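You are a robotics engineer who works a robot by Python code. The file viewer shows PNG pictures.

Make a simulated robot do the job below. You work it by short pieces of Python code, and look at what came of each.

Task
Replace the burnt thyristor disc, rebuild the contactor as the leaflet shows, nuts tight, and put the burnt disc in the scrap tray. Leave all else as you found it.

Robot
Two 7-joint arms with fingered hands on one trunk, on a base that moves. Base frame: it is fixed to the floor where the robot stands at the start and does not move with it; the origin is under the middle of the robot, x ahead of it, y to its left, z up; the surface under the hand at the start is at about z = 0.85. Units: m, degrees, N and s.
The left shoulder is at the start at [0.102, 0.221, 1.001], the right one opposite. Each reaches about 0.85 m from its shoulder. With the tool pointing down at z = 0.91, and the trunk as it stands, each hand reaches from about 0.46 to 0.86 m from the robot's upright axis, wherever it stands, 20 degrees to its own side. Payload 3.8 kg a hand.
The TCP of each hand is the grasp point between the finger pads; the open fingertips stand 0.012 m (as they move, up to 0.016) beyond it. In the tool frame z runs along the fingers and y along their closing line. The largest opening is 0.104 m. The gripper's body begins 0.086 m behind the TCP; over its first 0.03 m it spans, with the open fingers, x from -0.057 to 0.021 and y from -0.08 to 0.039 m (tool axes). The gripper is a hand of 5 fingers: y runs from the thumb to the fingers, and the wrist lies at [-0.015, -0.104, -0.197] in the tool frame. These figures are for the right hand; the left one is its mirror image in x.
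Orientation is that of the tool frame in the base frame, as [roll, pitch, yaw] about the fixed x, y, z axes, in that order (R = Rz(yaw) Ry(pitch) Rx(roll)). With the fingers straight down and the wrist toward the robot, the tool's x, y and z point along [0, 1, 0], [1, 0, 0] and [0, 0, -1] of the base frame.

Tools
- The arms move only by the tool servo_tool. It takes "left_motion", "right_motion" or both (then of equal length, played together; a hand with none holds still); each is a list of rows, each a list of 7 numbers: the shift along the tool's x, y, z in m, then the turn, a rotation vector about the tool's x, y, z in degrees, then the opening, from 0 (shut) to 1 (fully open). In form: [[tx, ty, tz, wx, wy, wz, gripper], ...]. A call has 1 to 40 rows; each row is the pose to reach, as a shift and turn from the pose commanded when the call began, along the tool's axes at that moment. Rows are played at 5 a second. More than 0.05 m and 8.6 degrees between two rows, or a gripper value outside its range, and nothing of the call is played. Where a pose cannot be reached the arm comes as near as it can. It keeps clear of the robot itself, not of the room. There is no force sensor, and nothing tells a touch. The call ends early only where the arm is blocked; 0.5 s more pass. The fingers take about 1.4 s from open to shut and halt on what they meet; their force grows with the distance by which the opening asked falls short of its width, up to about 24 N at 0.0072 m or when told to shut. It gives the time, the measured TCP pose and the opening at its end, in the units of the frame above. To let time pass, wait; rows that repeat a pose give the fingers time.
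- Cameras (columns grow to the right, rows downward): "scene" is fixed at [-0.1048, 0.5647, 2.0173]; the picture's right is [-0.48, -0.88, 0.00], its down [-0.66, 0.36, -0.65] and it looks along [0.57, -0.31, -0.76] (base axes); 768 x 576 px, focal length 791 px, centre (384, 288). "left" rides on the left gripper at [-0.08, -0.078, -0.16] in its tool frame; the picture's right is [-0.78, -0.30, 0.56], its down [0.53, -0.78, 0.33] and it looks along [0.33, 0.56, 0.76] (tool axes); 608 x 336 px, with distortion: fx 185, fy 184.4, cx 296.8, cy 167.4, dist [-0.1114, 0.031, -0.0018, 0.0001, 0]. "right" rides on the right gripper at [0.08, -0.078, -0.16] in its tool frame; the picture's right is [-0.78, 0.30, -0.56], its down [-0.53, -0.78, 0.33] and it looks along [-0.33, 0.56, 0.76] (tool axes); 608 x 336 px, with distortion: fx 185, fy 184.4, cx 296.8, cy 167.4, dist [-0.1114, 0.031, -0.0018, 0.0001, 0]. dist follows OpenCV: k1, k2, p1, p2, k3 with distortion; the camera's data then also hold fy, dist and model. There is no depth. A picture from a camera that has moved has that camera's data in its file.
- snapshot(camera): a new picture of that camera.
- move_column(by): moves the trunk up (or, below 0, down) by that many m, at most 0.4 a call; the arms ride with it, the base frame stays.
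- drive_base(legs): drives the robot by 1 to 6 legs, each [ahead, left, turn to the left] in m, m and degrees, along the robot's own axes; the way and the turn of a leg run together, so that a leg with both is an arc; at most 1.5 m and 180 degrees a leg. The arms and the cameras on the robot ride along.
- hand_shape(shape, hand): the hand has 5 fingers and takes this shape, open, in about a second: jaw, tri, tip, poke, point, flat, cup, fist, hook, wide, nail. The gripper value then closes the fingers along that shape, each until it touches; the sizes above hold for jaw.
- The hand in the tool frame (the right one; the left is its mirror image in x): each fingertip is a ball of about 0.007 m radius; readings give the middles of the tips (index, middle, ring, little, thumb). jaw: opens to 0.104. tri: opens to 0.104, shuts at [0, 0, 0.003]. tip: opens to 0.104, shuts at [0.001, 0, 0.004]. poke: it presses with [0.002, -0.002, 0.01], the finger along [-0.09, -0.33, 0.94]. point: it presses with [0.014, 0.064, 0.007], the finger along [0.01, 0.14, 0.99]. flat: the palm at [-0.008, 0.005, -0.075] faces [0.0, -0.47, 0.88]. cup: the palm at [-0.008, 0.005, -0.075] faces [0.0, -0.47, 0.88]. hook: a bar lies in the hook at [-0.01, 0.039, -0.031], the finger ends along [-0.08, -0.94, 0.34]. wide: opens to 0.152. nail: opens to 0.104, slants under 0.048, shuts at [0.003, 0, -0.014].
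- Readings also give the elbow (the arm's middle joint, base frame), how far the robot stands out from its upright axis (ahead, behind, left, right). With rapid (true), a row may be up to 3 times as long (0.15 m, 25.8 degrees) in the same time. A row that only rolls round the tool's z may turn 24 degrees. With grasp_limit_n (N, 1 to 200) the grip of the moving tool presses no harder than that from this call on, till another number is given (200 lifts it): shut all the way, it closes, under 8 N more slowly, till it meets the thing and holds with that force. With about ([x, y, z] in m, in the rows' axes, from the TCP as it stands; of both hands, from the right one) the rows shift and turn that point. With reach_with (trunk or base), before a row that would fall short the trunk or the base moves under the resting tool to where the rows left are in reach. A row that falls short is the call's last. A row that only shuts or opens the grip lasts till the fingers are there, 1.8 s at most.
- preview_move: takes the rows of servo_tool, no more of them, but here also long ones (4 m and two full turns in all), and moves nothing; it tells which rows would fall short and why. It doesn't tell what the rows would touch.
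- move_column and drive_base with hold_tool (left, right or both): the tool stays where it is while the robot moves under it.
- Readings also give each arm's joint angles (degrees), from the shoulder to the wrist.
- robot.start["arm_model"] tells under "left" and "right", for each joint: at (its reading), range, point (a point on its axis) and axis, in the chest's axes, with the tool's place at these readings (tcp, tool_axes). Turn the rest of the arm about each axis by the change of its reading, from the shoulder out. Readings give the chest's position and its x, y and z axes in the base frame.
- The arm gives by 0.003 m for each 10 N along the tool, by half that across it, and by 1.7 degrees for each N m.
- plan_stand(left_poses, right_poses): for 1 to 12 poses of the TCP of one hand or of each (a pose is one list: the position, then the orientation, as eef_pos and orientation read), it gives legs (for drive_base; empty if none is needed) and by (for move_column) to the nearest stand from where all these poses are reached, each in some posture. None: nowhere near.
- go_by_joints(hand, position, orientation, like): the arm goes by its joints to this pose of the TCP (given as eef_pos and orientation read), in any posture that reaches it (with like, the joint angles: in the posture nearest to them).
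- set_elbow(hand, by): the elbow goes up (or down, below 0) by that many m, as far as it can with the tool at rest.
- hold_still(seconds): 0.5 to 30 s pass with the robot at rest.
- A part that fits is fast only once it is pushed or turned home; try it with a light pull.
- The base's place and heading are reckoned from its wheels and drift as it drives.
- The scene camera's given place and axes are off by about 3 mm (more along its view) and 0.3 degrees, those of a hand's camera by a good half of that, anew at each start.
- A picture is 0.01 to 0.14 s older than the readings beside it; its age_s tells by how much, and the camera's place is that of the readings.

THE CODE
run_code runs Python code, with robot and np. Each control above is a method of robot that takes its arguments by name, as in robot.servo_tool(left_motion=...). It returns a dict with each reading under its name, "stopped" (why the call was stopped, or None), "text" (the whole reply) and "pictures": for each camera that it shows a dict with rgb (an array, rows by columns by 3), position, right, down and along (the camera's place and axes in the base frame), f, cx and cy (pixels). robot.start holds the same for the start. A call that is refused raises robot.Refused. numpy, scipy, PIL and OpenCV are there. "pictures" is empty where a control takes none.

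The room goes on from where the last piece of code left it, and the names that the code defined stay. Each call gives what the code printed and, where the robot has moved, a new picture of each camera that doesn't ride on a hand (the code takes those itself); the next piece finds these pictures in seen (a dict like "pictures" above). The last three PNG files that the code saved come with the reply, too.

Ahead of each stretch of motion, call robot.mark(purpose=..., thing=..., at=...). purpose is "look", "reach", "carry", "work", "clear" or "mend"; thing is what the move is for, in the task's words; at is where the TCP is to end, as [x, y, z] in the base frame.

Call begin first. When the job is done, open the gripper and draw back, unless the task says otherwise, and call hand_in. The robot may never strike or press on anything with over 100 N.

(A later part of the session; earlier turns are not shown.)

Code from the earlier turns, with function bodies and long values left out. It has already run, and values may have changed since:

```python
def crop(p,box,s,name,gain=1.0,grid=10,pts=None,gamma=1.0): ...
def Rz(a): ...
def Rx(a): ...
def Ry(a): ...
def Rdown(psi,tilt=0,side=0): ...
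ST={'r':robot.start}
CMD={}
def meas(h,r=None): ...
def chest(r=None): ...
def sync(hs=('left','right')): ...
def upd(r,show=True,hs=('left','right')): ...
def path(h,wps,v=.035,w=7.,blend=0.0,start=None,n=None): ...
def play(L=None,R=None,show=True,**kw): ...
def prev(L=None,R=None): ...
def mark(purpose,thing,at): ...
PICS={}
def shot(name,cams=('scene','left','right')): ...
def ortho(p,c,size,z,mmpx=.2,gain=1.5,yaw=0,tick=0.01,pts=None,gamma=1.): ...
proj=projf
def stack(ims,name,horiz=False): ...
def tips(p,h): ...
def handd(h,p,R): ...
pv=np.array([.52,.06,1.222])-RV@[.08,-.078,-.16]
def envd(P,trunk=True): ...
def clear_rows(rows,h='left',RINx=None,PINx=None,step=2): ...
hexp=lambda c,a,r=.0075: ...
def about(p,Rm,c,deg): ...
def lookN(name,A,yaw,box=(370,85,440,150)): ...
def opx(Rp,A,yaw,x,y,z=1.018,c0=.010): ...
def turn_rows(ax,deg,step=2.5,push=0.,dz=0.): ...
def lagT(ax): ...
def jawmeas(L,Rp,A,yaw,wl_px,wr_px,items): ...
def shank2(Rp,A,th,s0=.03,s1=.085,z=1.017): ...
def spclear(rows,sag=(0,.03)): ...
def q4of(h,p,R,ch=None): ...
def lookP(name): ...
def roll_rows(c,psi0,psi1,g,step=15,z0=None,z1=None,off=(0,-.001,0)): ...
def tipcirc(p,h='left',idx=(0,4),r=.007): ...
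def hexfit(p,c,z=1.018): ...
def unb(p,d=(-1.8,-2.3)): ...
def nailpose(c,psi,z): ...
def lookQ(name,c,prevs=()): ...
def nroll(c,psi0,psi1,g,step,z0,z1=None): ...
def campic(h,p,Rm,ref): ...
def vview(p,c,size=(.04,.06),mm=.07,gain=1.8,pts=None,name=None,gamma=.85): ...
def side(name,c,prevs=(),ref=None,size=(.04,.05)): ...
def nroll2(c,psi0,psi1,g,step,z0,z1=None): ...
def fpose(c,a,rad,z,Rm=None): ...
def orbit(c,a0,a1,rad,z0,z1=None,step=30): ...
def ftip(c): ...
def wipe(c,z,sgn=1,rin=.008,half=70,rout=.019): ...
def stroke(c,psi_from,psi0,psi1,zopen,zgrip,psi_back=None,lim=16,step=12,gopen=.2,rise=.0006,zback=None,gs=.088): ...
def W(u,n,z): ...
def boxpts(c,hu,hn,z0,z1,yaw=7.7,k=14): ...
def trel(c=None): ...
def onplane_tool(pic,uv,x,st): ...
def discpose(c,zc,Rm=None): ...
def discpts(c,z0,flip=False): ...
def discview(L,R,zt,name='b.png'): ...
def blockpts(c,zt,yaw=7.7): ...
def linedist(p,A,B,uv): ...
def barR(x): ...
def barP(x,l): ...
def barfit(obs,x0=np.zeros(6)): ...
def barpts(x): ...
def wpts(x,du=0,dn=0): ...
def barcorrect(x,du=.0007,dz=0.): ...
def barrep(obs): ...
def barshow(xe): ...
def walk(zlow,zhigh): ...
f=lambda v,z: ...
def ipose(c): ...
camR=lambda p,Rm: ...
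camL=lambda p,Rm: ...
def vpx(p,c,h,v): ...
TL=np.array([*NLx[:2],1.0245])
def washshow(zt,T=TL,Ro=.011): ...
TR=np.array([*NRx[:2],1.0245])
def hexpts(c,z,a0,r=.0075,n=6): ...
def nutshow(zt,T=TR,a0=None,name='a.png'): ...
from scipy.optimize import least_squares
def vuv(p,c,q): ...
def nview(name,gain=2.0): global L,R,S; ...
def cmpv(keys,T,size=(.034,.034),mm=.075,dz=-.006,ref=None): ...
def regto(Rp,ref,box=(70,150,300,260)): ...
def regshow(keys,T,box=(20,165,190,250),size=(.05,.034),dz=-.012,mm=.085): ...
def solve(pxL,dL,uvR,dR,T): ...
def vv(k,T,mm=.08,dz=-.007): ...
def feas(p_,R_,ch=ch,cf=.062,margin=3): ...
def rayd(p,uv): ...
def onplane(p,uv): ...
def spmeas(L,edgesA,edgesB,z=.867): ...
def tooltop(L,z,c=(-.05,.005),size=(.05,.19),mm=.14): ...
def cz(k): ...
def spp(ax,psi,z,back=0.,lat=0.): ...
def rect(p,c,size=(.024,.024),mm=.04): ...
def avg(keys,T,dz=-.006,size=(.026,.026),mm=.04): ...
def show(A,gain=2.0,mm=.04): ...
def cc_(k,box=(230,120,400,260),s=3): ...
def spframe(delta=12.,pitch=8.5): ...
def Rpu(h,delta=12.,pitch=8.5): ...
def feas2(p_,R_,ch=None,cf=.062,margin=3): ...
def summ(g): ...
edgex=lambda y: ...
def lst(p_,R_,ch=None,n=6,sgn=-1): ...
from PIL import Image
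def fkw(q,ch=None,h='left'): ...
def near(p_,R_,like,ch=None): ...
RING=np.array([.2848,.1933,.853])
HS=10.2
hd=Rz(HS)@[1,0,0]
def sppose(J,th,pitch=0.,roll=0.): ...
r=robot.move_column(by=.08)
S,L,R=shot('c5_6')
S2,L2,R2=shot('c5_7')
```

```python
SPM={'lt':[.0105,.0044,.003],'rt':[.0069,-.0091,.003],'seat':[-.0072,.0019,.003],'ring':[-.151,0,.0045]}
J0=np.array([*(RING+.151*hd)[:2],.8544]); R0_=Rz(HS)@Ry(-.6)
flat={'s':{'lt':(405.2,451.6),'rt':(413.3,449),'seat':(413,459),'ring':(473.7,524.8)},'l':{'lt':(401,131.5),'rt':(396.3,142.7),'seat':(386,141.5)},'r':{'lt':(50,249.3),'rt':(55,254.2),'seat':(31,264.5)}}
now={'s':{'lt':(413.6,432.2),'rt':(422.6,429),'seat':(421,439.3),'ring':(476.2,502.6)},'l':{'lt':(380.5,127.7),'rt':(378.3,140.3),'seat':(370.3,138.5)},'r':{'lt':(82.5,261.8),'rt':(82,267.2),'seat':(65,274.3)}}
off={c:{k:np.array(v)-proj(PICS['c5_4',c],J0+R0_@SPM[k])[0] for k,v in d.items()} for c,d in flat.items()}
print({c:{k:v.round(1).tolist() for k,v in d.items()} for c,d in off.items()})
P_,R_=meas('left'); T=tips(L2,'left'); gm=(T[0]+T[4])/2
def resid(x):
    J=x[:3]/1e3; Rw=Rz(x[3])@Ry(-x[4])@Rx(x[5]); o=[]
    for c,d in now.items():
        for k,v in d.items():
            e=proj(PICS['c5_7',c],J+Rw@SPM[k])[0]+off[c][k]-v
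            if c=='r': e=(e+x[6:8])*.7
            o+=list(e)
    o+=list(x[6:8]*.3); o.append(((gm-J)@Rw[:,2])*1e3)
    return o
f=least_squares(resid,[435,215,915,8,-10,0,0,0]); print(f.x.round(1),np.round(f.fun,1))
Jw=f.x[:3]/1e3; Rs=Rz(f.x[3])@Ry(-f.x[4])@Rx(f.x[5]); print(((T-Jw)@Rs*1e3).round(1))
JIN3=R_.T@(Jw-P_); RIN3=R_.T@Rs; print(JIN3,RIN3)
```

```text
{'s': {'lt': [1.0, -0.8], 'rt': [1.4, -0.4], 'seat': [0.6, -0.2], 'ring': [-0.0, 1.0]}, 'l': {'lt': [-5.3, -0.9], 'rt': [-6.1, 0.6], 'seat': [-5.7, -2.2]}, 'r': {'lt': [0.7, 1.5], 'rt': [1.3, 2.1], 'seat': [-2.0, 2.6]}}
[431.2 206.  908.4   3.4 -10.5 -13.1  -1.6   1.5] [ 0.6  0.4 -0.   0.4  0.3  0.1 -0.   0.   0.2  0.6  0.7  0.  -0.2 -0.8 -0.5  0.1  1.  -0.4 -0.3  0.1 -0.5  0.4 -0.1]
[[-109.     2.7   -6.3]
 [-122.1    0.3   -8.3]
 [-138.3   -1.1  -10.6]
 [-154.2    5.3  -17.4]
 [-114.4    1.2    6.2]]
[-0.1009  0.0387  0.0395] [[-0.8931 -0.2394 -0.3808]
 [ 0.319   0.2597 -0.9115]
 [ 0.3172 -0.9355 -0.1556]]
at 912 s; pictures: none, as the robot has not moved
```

```python
ch=chest()
for nm,T_ in (('L',TL),('R',TR)):
    for th in (198,170,145):
        pp,RR=sppose([T_[0],T_[1],1.015],th); g=[a for a in feas2(pp,RR,ch) if a[0][5]<0]; g.sort(key=lambda a:a[2][2])
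        print(' ',nm,th,pp.round(3),len(g),int(handd('left',pp,RR)*1e3),[a[0].round().astype(int).tolist() for a in (g[:1]+g[len(g)//4:len(g)//4+1]+g[len(g)//2:len(g)//2+1])])
def jback(phi): return np.array([np.cos(np.radians(phi)),np.sin(np.radians(phi)),0])
JL=np.array([TL[0],TL[1],1.015]); JR=np.array([TR[0],TR[1],1.015])
p1,R1=sppose([.465,.175,1.02],192); p2,R2_=sppose(JL+.03*jback(183)+[0,0,.012],198)
rowsL=path('left',[(p1,R1,0.),(p2,R2_,0.,.015)],v=.022,w=4,blend=1.)
rowsR=path('right',[(pv+[0,0,.005],Rdown(118),.15)],v=.02,w=4,n=len(rowsL))
print(len(rowsL)); t=prev(L=rowsL,R=rowsR); print(t[:600])
print([int((envd(np.array([p+Rm@(JIN3-RIN3[:,0]*s) for s in (0,.03,.06)])).min()-.015)*1e3) for p,Rm,g in rowsL])
clear_rows(rowsL); clear_rows(rowsR,'right',step=1)
```

```text
L 198 [0.446 0.113 1.018] 29 58 [[-25, 4, -5, 134, 15, -62, 131], [-26, -12, 0, 134, 14, -66, 116], [-19, 34, -16, 134, 14, -55, 163]]
  L 170 [0.444 0.169 1.018] 44 56 [[-12, -3, 21, 123, 46, -91, 87], [-18, 18, 12, 123, 58, -75, 99], [-22, 58, -4, 123, 74, -42, 116]]
  L 145 [0.464 0.214 1.018] 41 63 [[7, 7, 26, 100, 55, -111, 66], [-2, 38, 5, 100, 84, -84, 76], [9, 70, -28, 100, 114, -56, 71]]
  R 198 [0.459 0.018 1.018] 32 58 [[-13, 4, -22, 125, -1, -63, 148], [-18, -10, -16, 125, -2, -62, 133], [33, 47, -71, 125, 6, -60, -151]]
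  R 170 [0.457 0.073 1.018] 32 37 [[-10, -1, 3, 121, 37, -81, 99], [-8, -16, 10, 121, 29, -88, 88], [-4, 38, -18, 121, 52, -55, 126]]
  R 145 [0.477 0.119 1.018] 34 4 [[9, 3, 14, 101, 50, -103, 74], [6, 16, 5, 101, 62, -93, 80], [11, 44, -19, 101, 86, -68, 88]]
12
left hand would fall short: row 6, 7, 8 (row 6: joint 4 at its end (1 is at the shoulder); short by 0.015 m and 2.0 degrees; another posture of the arm reaches the last pose; with reach_with the robot looks for a place from which the rows are in reach)
left fingertips at the last pose, as now bent (base frame): [[0.422, 0.113, 1.02], [0.409, 0.107, 1.019], [0.394, 0.101, 1.016], [0.377, 0.102, 1.01], [0.416, 0.11, 1.033]]
right fingertips at the last pose, as now bent (base frame): [[0.636, 0.037, 1.066], [0.645, 0.023, 1.066], [0.653, 0.009, 1.07], [0.661, -0.004, 1.082], [0.612, 0.018, 1.067
[53, 65, 57, 49, 43, 40, 35, 29, 25, 16, 8, 4]
90 99 126 133 113 95
128 126 123 112 101 91 82 74 67 62 57 55
at 912 s; pictures: scene
```

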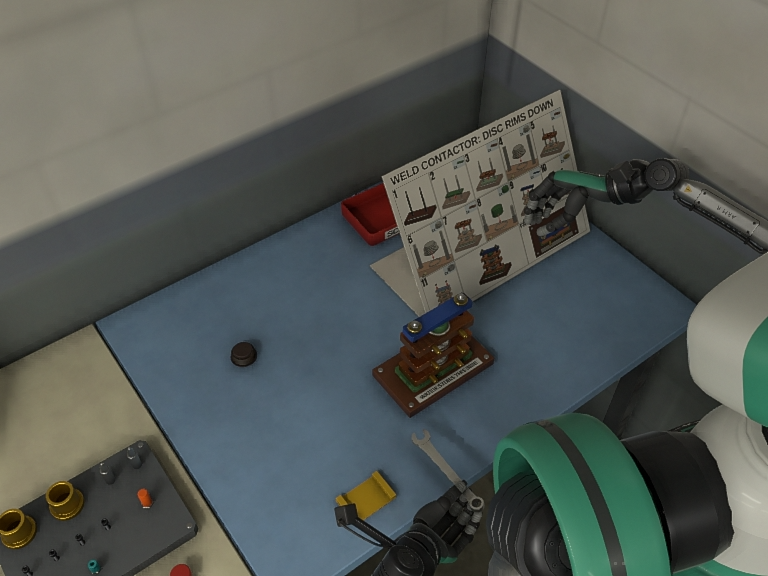

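```python
p1,R1=sppose([.505,.205,1.022],184)
rowsL=path('left',[(p1,R1,0.),(p2,R2_,0.,.014)],v=.02,w=3.5,blend=1.)
rowsR=path('right',[(pv+[0,0,.005],Rdown(118),.15)],v=.02,w=4,n=len(rowsL))
print(len(rowsL),[round(q4of('left',p,Rm)) for p,Rm,g in rowsL]); t=prev(L=rowsL,R=rowsR); print(t[:300])
cl=[int((envd(np.array([p+Rm@(JIN3-RIN3[:,0]*s) for s in (0,.03,.06)])).min()-.015)*1e3) for p,Rm,g in rowsL]; print(cl)
assert t.startswith('every') and min(cl)>2
mark('carry','spanner',p2)
play(L=rowsL,R=rowsR)
S,L,R=shot('c5_8'); print(ST['r']['left_fingertips'])
Image.fromarray(L['rgb']).resize((1216,672),Image.LANCZOS).save('l.png')
Image.fromarray(R['rgb']).resize((1216,672),Image.LANCZOS).save('r.png')
```

```text
14 [125, 128, 131, 133, 136, 138, 139, 140, 140, 141, 141, 141, 140, 140]
every row is in reach
left fingertips at the last pose, as now bent (base frame): [[0.422, 0.113, 1.02], [0.409, 0.107, 1.019], [0.394, 0.101, 1.016], [0.377, 0.102, 1.01], [0.416, 0.11, 1.033]]
right fingertips at the last pose, as now bent (base frame): [[0.636, 0.037, 1.066], [0.645, 0.023, 1.066
[52, 63, 54, 46, 40, 40, 39, 31, 23, 15, 9, 6, 5, 4]
left t=915.0 p=[0.4152 0.1129 1.0297] o=[ -99.8   22.4 -147.3] w=0.0038 q=[-30, 11, -8, 140, 13, -61, 140] | err mm [-1.   1.3 -0.3] deg [ 0.1  0.  -0.3]
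right t=915.0 p=[0.6262 0.0241 1.0702] o=[180.    0.1 117.6] w=0.0161 q=[74, 9, -76, 61, -118, 56, -168] | err mm [-0.2 -1.9  3.2] deg [-0.1 -0.  -0.4]
[[-0.0034, 0.0096, 0.0044], [0.0112, 0.0074, 0.0018], [0.0268, 0.0042, -0.0012], [0.0422, 0.0068, -0.0116], [0.0, -0.0042, 0.0005]]
at 915 s; pictures: scene, l.png, r.png
```

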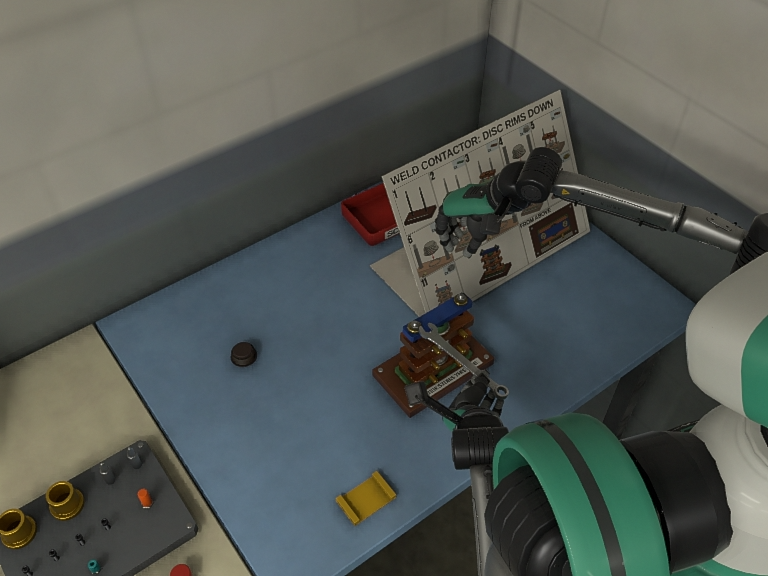

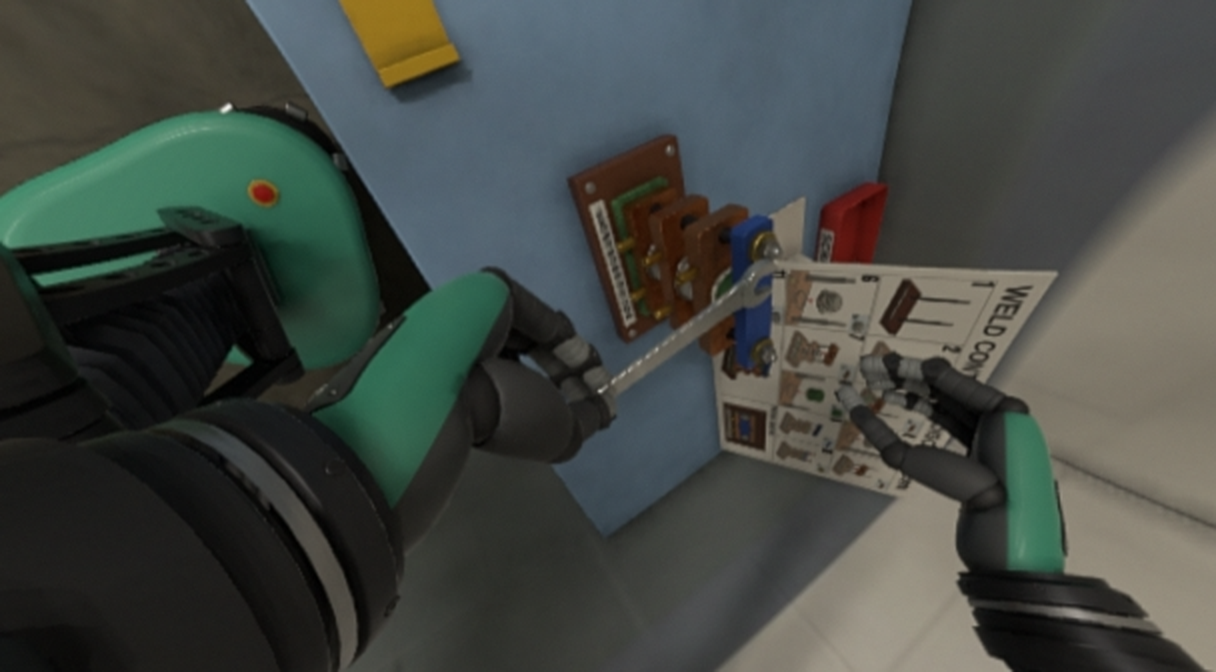

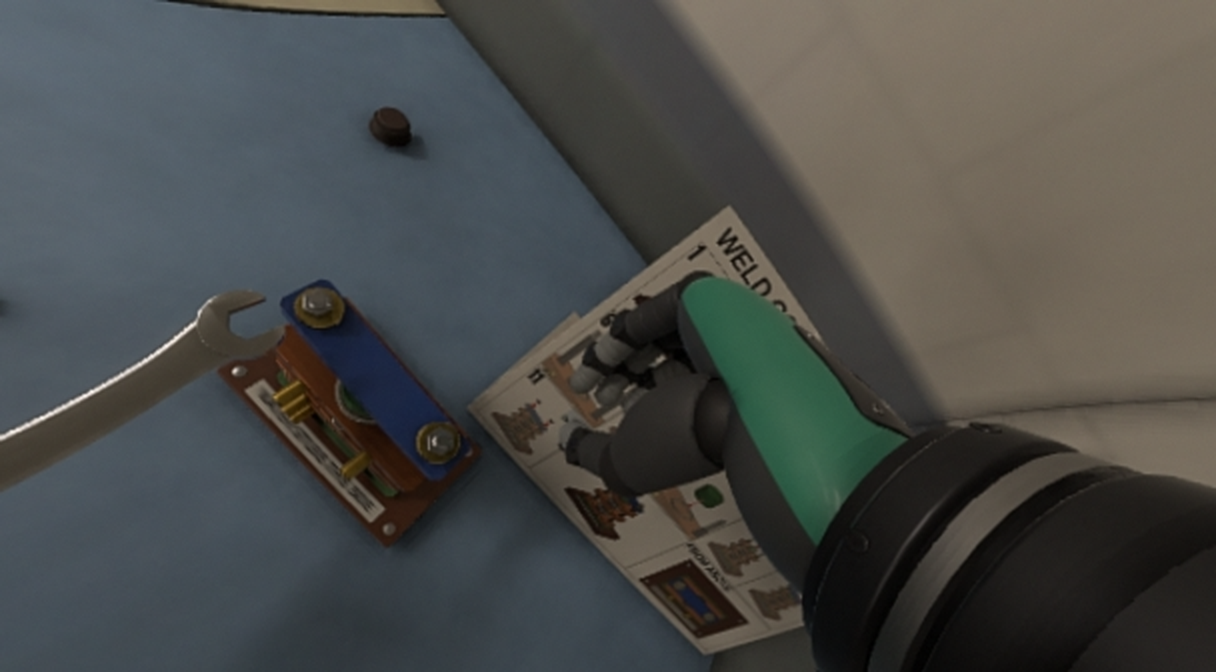

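```python
P_,R_=meas('left'); Jw=P_+R_@JIN3; Rs=R_@RIN3
mp=np.array([Jw+Rs@SPM[k] for k in ('lt','rt','seat')]+[TL,TR])
crop(R,(85,125,190,195),14,'a.png',gain=1.7,grid=5,pts=proj(R,mp))
crop(L,(350,100,410,195),11,'b.png',gain=1.6,grid=5,pts=proj(unb(L),mp))
crop(S,(400,285,520,405),9,'c.png',gain=1.7,grid=5,pts=proj(unb(S,(-.5,-.9)),np.vstack([mp,Jw+Rs@SPM['ring']])))
```

```text
at 915 s; pictures: a.png, b.png, c.png
```

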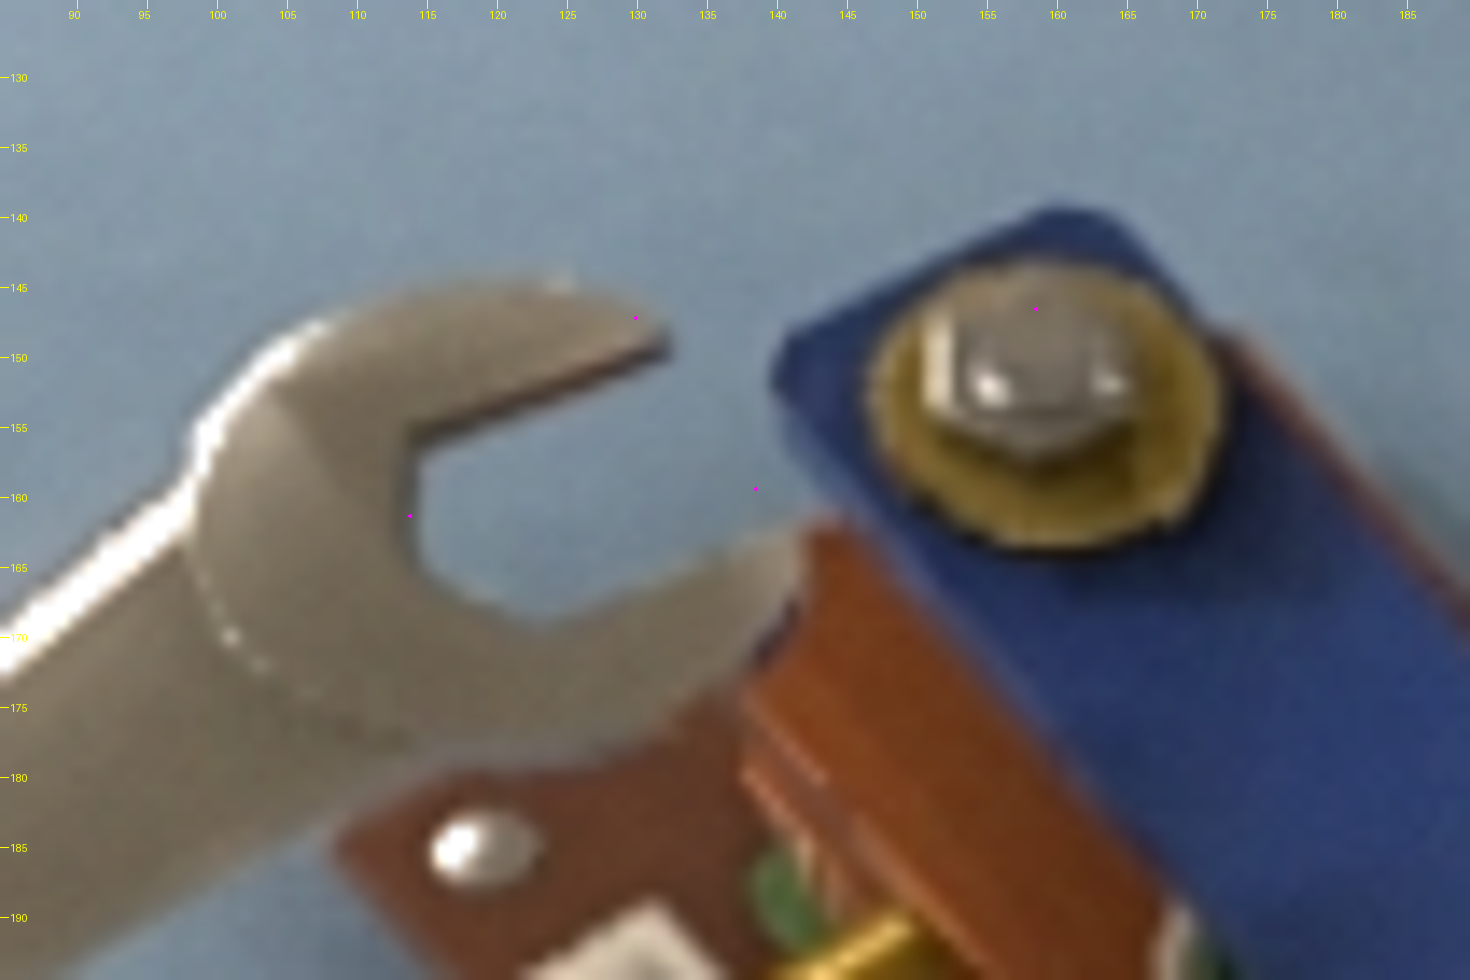

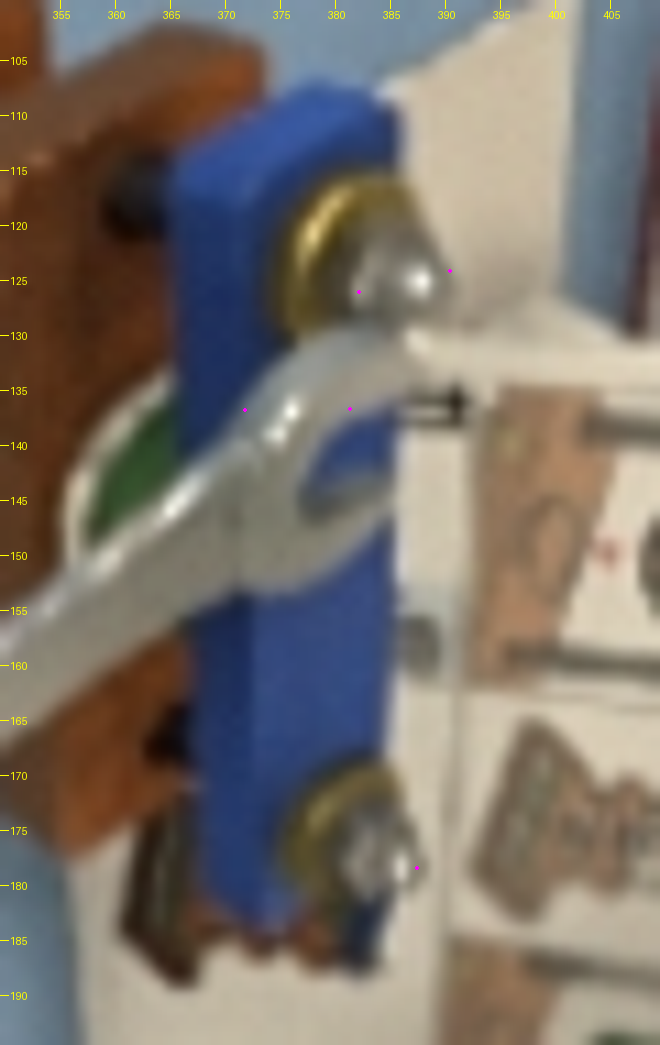

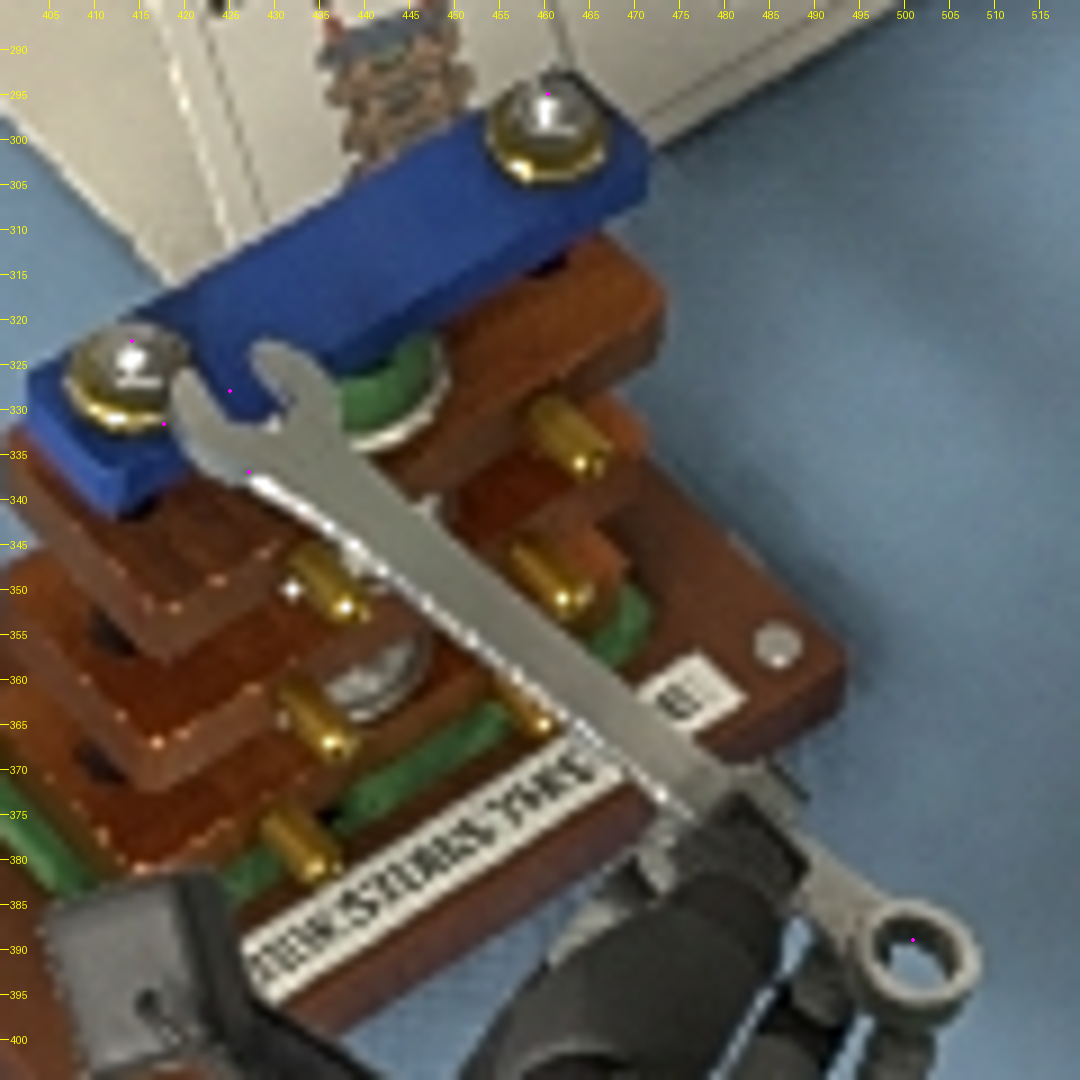

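```python
def jw(a,b): return [*(Rz(-15)@[a*1e-3,b*1e-3,0])[:2],.003]
SPM.update(seat=jw(-7.6,0),lc=jw(-3.9,6.8),rc=jw(-3.9,-6.8))
def spfit(nm,A,anch,obs,x0,wg=.7,show=True):
    """A: 3D anchor; anch: its px in each camera; obs: px of model points"""
    Lp=PICS[nm,'l']; T=tips(Lp,'left'); gm=(T[0]+T[4])/2
    def resid(x):
        J=A+x[:3]/1e3; Rw=Rz(x[3])@Ry(-x[4])@Rx(x[5]); o=[]
        for c,d in obs.items():
            p=PICS[nm,c]; of=np.array(anch[c])-proj(p,A)[0]
            for k,v in d.items(): o+=list(proj(p,J+Rw@SPM[k])[0]+of-v)
        o.append(((gm-J)@Rw[:,2])*1e3*wg); o.append(x[5]*.03)
        return o
    f=least_squares(resid,x0); Jw=A+f.x[:3]/1e3; Rs=Rz(f.x[3])@Ry(-f.x[4])@Rx(f.x[5])
    if show: print('J-A',f.x[:3].round(1),'head,pitch,roll',f.x[3:].round(1),'res',np.round(f.fun,1)); print(((T-Jw)@Rs*1e3).round(1).tolist())
    return Jw,Rs
WLa=np.array([TL[0],TL[1],1.012]); WRa=np.array([TR[0],TR[1],1.012])
Jw,Rs=spfit('c5_8',WLa,{'r':(159.2,153),'l':(381.5,124),'s':(414,326.1)},
 {'r':{'lt':(132.2,148),'rt':(142,162),'seat':(114.3,165.2),'lc':(113,155.3),'rc':(123,169.3)},'l':{'lt':(389,133.5),'rt':(385.3,145.3),'seat':(376.8,144)},'s':{'lt':(420,325.3),'rt':(427.5,322.8),'seat':(428.3,331.3),'ring':(501.3,390.2)}},[-30,0,20,18,0,0])
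print(R_.T@(Jw-P_),R_.T@Rs)
c=(Jw+WLa)/2
stack([ortho(R,c,(.07,.05),z_,mmpx=.08,gain=1.8,yaw=3,tick=.005) for z_ in (1.018,Jw[2]+.003)],'a.png',True)
```

```text
J-A [-30.6  -4.5  22.7] head,pitch,roll [15.9  4.2  8. ] res [-0.7  0.4 -1.7  0.1 -0.  -1.7  1.7 -0.7  1.  -0.8 -0.9  1.5  0.  -0.4 -0.5  1.1  0.4  0.3  0.3  0.2  1.3  0.6 -0.4 -0.6  0.4  0.2]
[[-107.4, 1.3, -5.6], [-122.1, -1.1, -7.4], [-138.1, -3.6, -8.5], [-155.0, 1.8, -14.7], [-115.2, 2.0, 6.9]]
[-0.1024  0.0301  0.0413] [[-0.9102 -0.3094 -0.2753]
 [ 0.2432  0.1387 -0.96  ]
 [ 0.3353 -0.9407 -0.051 ]]
at 915 s; pictures: a.png
```

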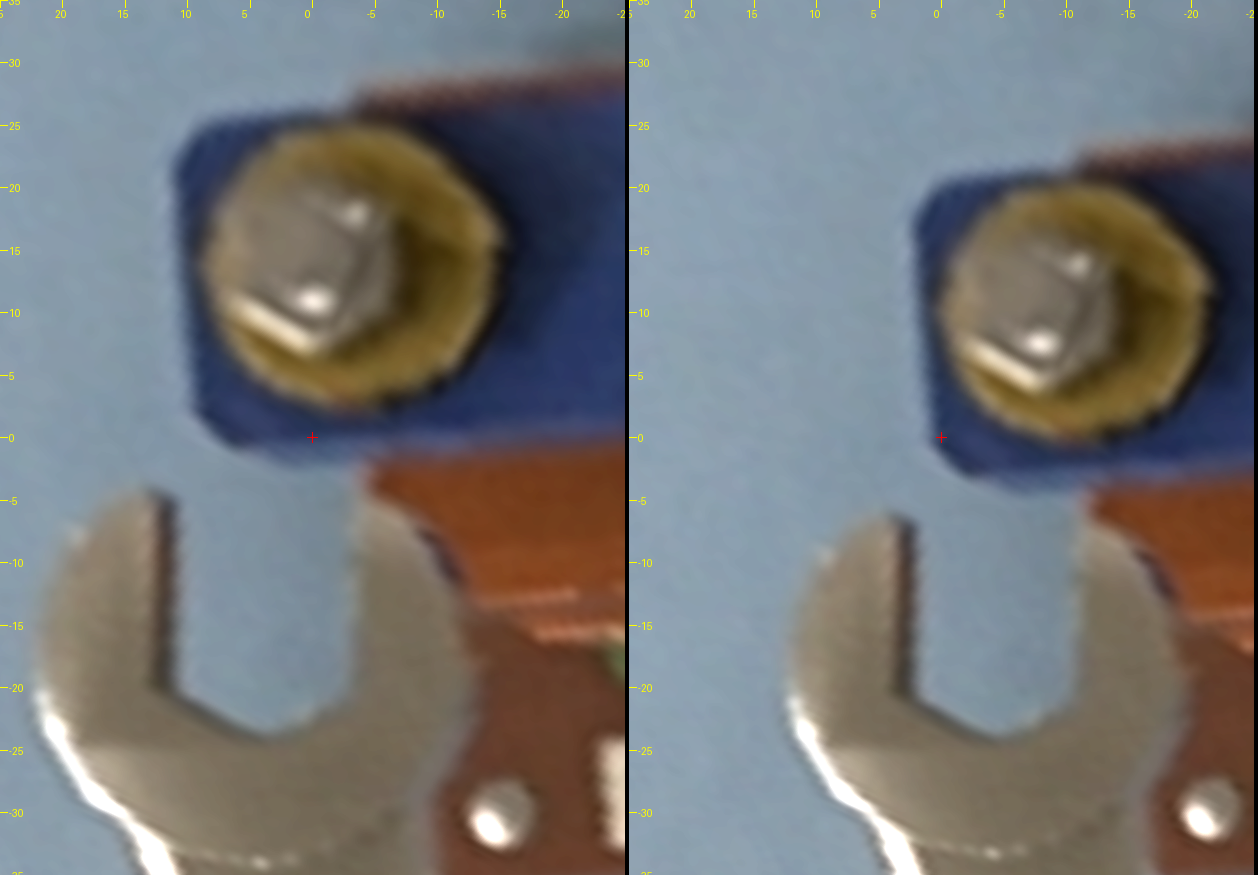

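```python
JIN3=R_.T@(Jw-P_); RIN3=R_.T@Rs
p3,R3=sppose(JL+.018*jback(182)+[0,0,.006],197)
rows=path('left',[(p3,R3,0.)],v=.005,w=1.6)
t=prev(L=rows); print(t[:100],len(rows),[round(q4of('left',p,Rm)) for p,Rm,g in rows]); assert t.startswith('every')
mark('reach','left nut',p3)
play(L=rows)
def look3(nm,A,yaw=2,ring=True):
    S,L,R=shot(nm); print(ST['r']['left_fingertips'])
    P_,R_=meas('left'); Jw=P_+R_@JIN3; Rs=R_@RIN3; print('pred J-A',((Jw-A)*1e3).round(1))
    mp=np.array([Jw+Rs@SPM[k] for k in ('lt','rt','seat')]+[A])
    u=proj(R,A)[0].round().astype(int); a=crop(R,(u[0]-55,u[1]-22,u[0]+20,u[1]+33),13,None,gain=1.7,grid=5)
    u=proj(unb(L),A)[0].round().astype(int); b=crop(L,(u[0]-30,u[1]-20,u[0]+18,u[1]+35),13,None,gain=1.6,grid=5)
    stack([a,b],'a.png',True)
    Su=unb(S,(-.5,-.9)); u=proj(Su,A)[0].round().astype(int); a=crop(S,(u[0]-15,u[1]-15,u[0]+30,u[1]+25),16,None,gain=1.7,grid=5)
    u=proj(Su,Jw+Rs@SPM['ring'])[0].round().astype(int); b=crop(S,(u[0]-30,u[1]-25,u[0]+15,u[1]+15),16,None,gain=1.7,grid=5)
    stack([a,b],'b.png',True)
    ortho(R,A+Rz(yaw)@[-.012,0,0],(.06,.05),1.018,mmpx=.07,gain=1.8,yaw=yaw,tick=.005).save('c.png')
    return S,L,R
S,L,R=look3('c5_9',WLa)
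```

```text
every row is in reach
left fingertips at the last pose, as now bent (base frame): [[0.435, 0.116, 1. 7 [139, 139, 138, 137, 137, 136, 136]
left t=916.7 p=[0.4266 0.1163 1.0242] o=[ -93.3   15.9 -144.2] w=0.0026 q=[-30, 11, -5, 136, 24, -55, 139] | err mm [-1.6  1.4  0.3] deg [0.2 0.2 0.1]
[[-0.0041, 0.0092, 0.0039], [0.0112, 0.0071, 0.0034], [0.0268, 0.0042, -0.0012], [0.0422, 0.0068, -0.0116], [-0.0004, -0.0051, 0.0013]]
pred J-A [-19.6   0.9   9. ]
at 917 s; pictures: scene, a.png, b.png, c.png
```

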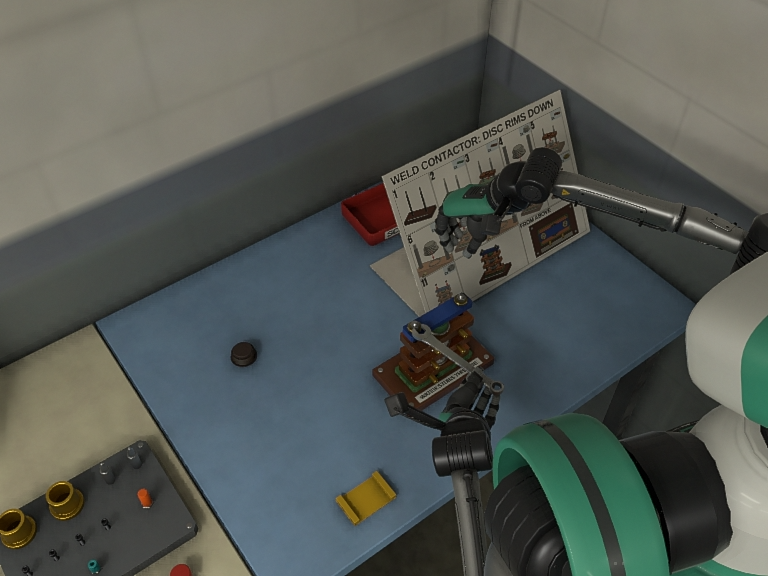

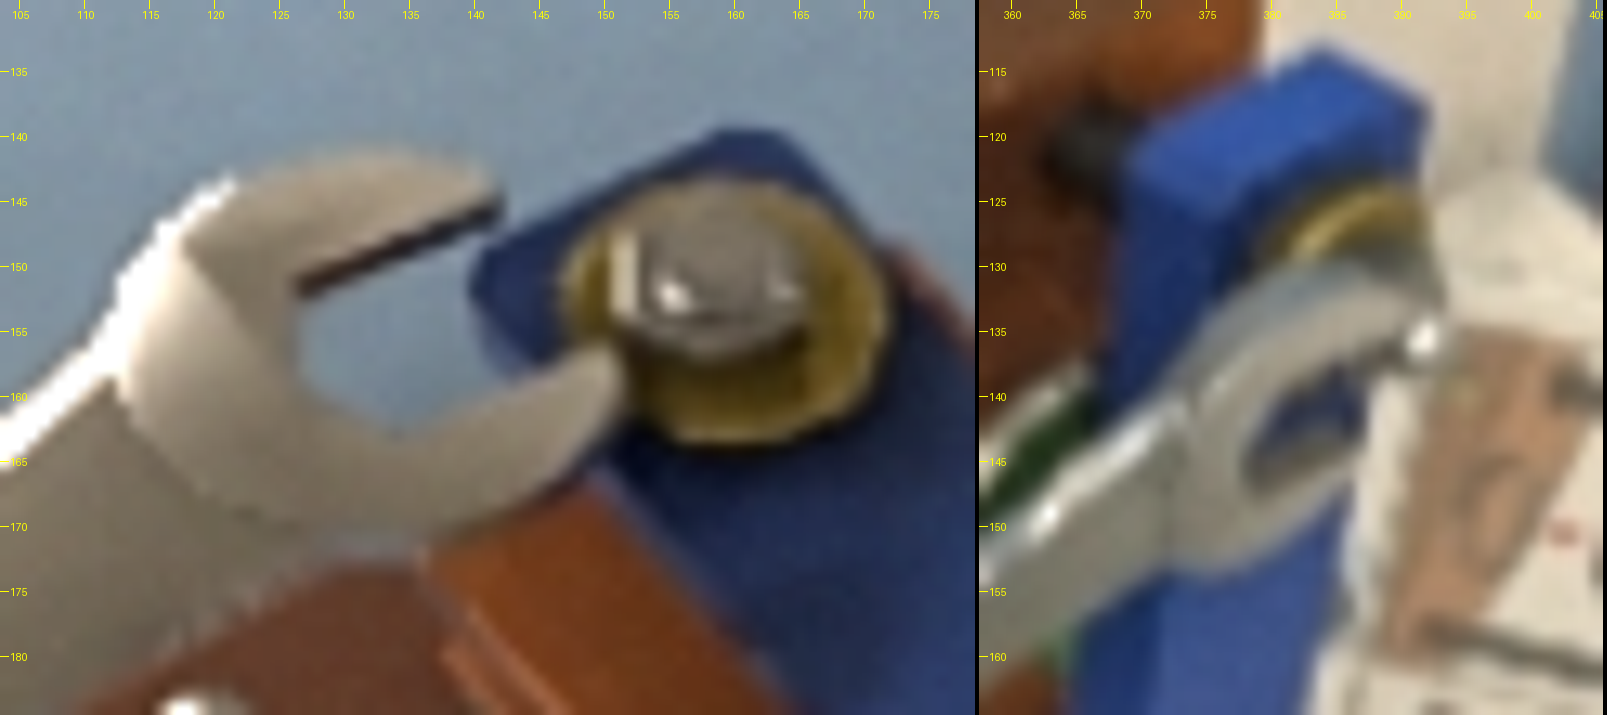

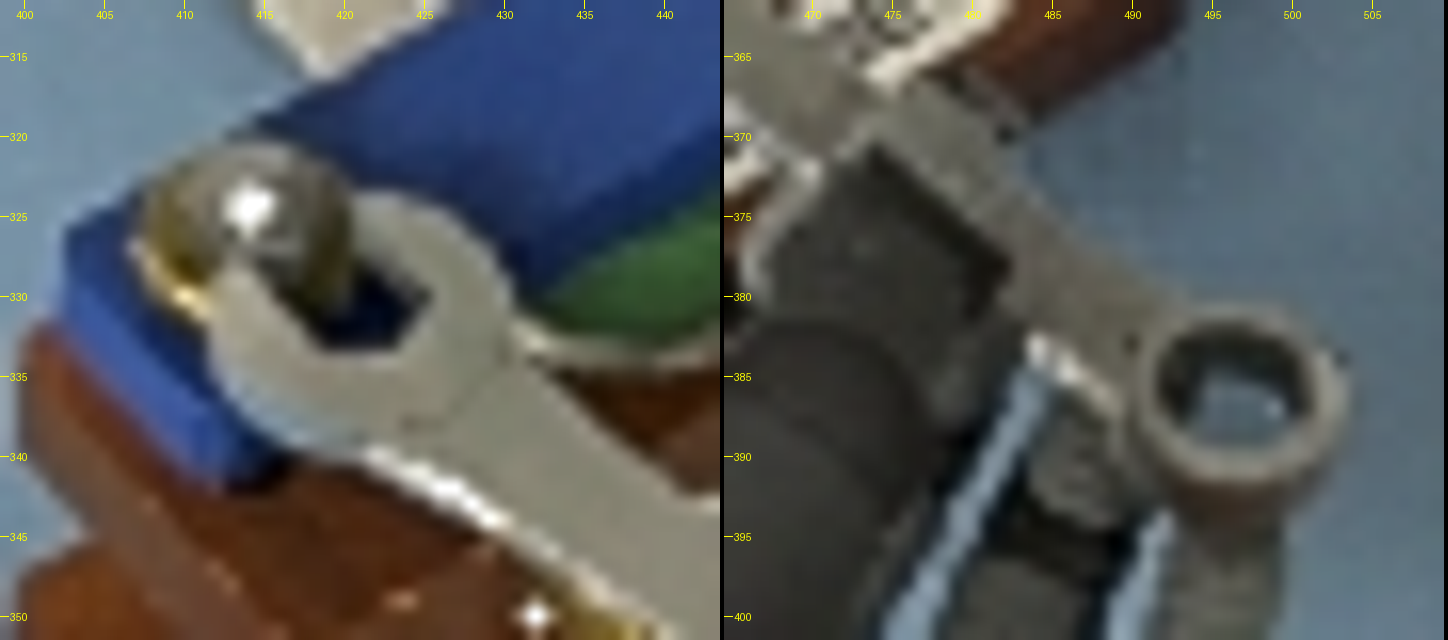

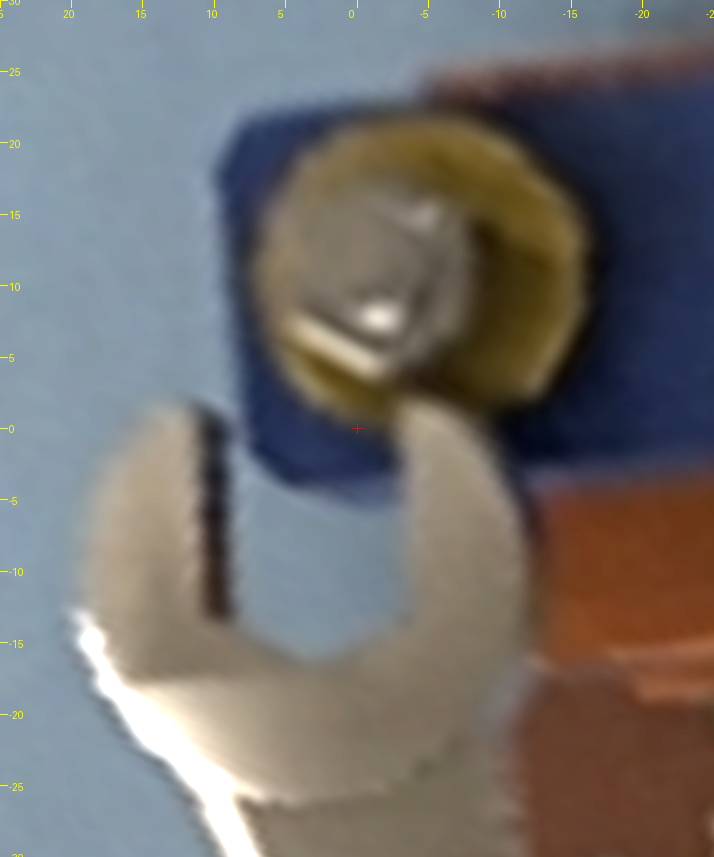

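```python
Jw,Rs=spfit('c5_9',WLa,{'r':(159.2,153),'l':(386.5,131.6),'s':(414,326.1)},
 {'r':{'lt':(141.3,144.3),'rt':(150.5,156.3),'seat':(127,159.7),'lc':(126,151.3),'rc':(134.8,163)},'l':{'lt':(391.3,134),'rt':(387.5,144),'seat':(377.8,145)},'s':{'lt':(413.3,327.3),'rt':(420.8,323.5),'seat':(423.3,333.2),'ring':(496.5,385.8)}},[-20,0,10,18,0,0])
P_,R_=meas('left'); print(R_.T@(Jw-P_),JIN3)
```

```text
J-A [-20.9   0.8  11.1] head,pitch,roll [18.   0.7  1.5] res [ 0.   0.8 -0.9  0.5 -0.4 -1.1  0.8 -0.4  0.4 -0.2 -0.5  0.6  0.2  0.3  0.9 -0.2  0.4  0.6  0.3  0.8 -0.1  0.  -0.2 -0.7  0.7  0. ]
[[-105.9, 3.2, -5.5], [-120.6, -1.1, -7.4], [-137.1, -1.8, -8.4], [-154.0, 3.7, -14.5], [-113.4, 2.9, 7.4]]
[-0.1019  0.0279  0.0406] [-0.1024  0.0301  0.0413]
at 917 s; pictures: none, as the robot has not moved
```

```python
JIN3=R_.T@(Jw-P_)
p,Rm=CMD['left']; d=Rz(2)@[.0055,-.0018,-.0088]
rows=path('left',[(p+d*[1,1,.6],Rm,0.),(p+d,Rm,0.,.002)],v=.004)
t=prev(L=rows); assert t.startswith('every')
play(L=rows)
S,L,R=look3('c5_10',WLa)
```

```text
left t=918.2 p=[0.4311 0.1135 1.0149] o=[ -93.4   16.  -144.3] w=0.0025 q=[-29, 11, -5, 134, 25, -54, 138] | err mm [-2.6  0.2 -0.2] deg [0.3 0.2 0. ]
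[[-0.0041, 0.0092, 0.0039], [0.0112, 0.0071, 0.0034], [0.0268, 0.0042, -0.0012], [0.0422, 0.0068, -0.0116], [-0.0004, -0.0051, 0.0013]]
pred J-A [-16.3  -2.1   1.9]
at 918 s; pictures: scene, a.png, b.png, c.png
```

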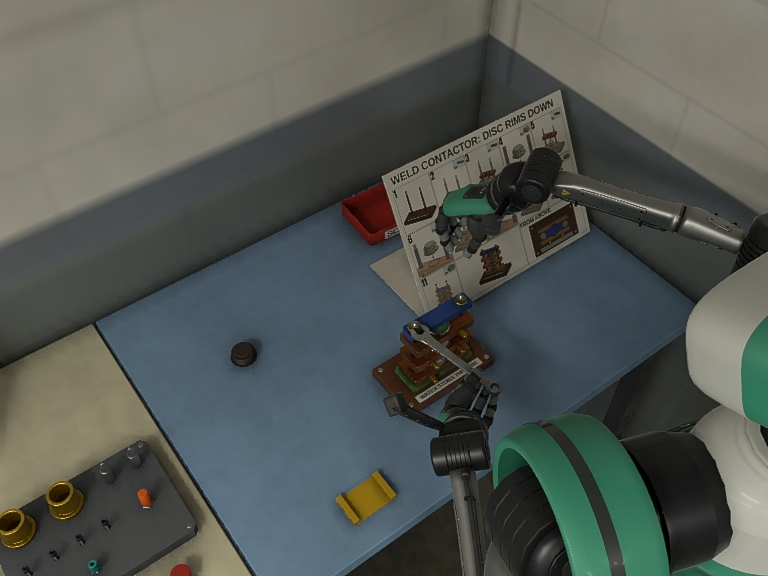

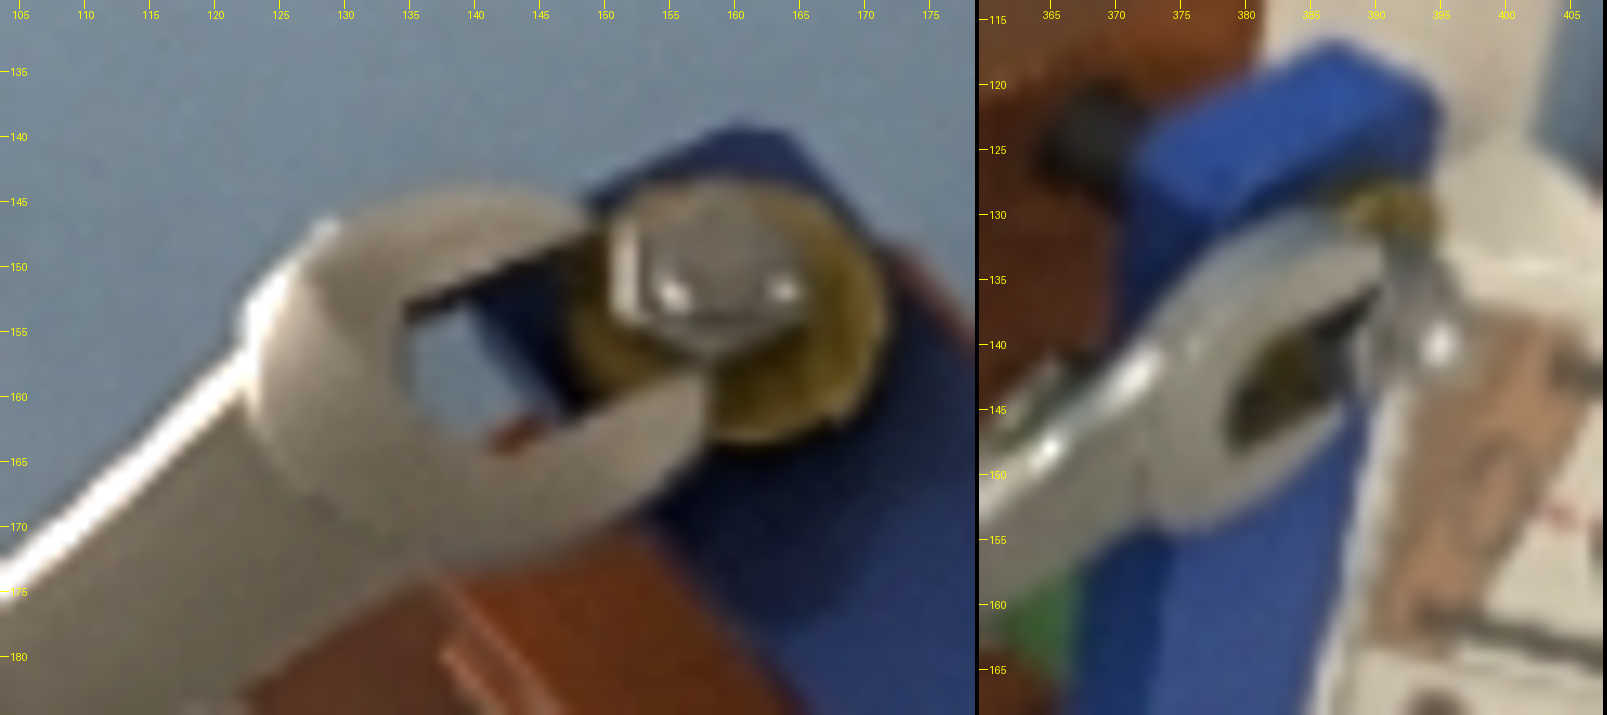

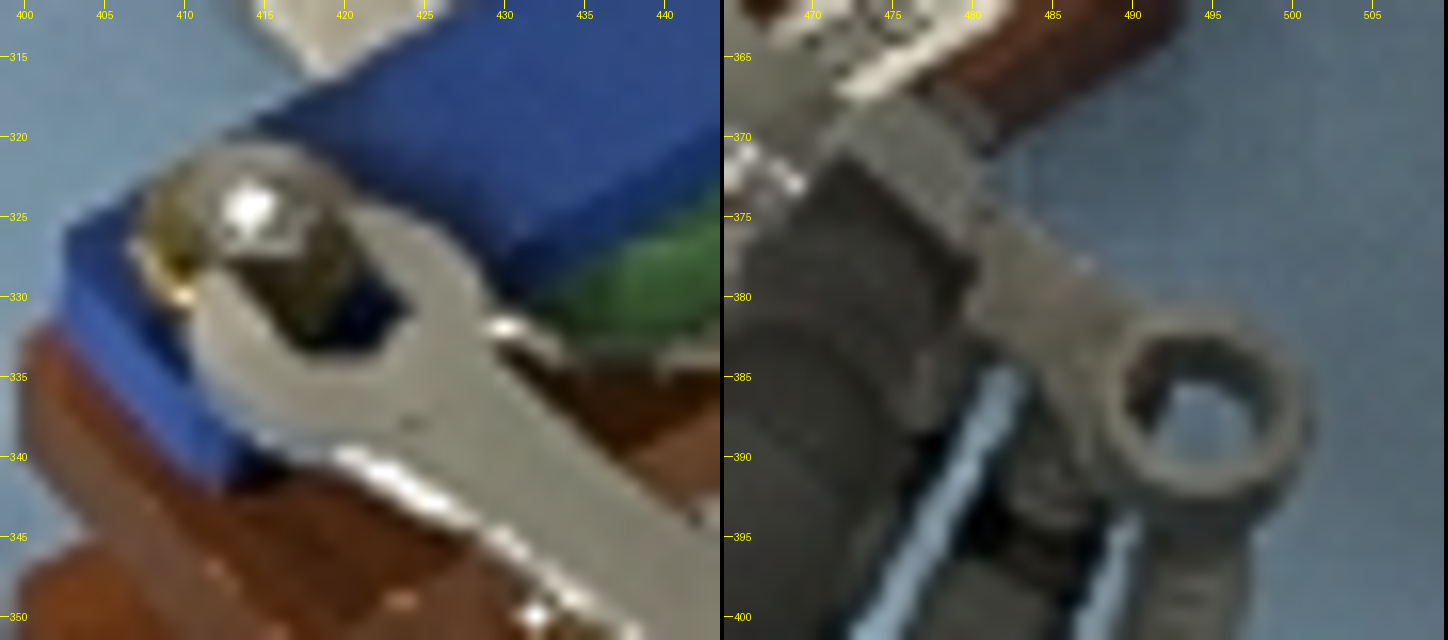

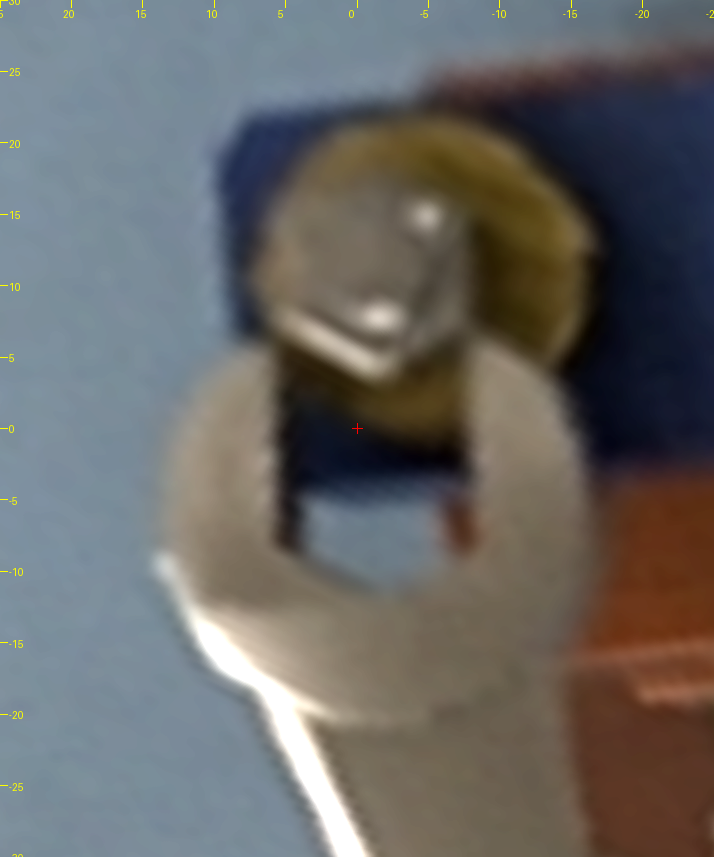

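```python
p,Rm=CMD['left']; d=Rz(2)@[.006,-.0003,-.0004]
mark('work','left nut',p+Rz(2)@[.0155,0,0])
play(L=[(p+d*k/3,Rm,0.) for k in (1,2,3)])
def look2(nm,A,yaw=2,prevnm=None):
    S,L,R=shot(nm); print(ST['r']['left_fingertips'])
    a=ortho(R,A+Rz(yaw)@[-.012,0,0],(.06,.05),1.018,mmpx=.08,gain=1.8,yaw=yaw,tick=.005)
    u=proj(unb(L),A)[0].round().astype(int); b=crop(L,(u[0]-32,u[1]-22,u[0]+18,u[1]+35),13,None,gain=1.6,grid=5)
    stack([a,b],'a.png',True)
    Su=unb(S,(-.5,-.9)); u=proj(Su,(A+meas('left')[0])/2)[0].round().astype(int); crop(S,(u[0]-65,u[1]-50,u[0]+75,u[1]+65),7,'b.png',gain=1.7,grid=10)
    return S,L,R
S,L,R=look2('c5_11',WLa)
```

```text
left t=919.3 p=[0.4396 0.1123 1.0152] o=[ -93.3   15.9 -144.2] w=0.0039 q=[-27, 12, -5, 133, 25, -54, 139] | err mm [-0.1 -0.9  0.5] deg [0.2 0.2 0.1]
[[-0.0041, 0.0092, 0.0039], [0.0112, 0.0071, 0.0034], [0.0279, 0.0049, -0.0007], [0.0422, 0.0068, -0.0116], [0.0007, -0.0049, 0.0023]]
at 919 s; pictures: scene, a.png, b.png
```

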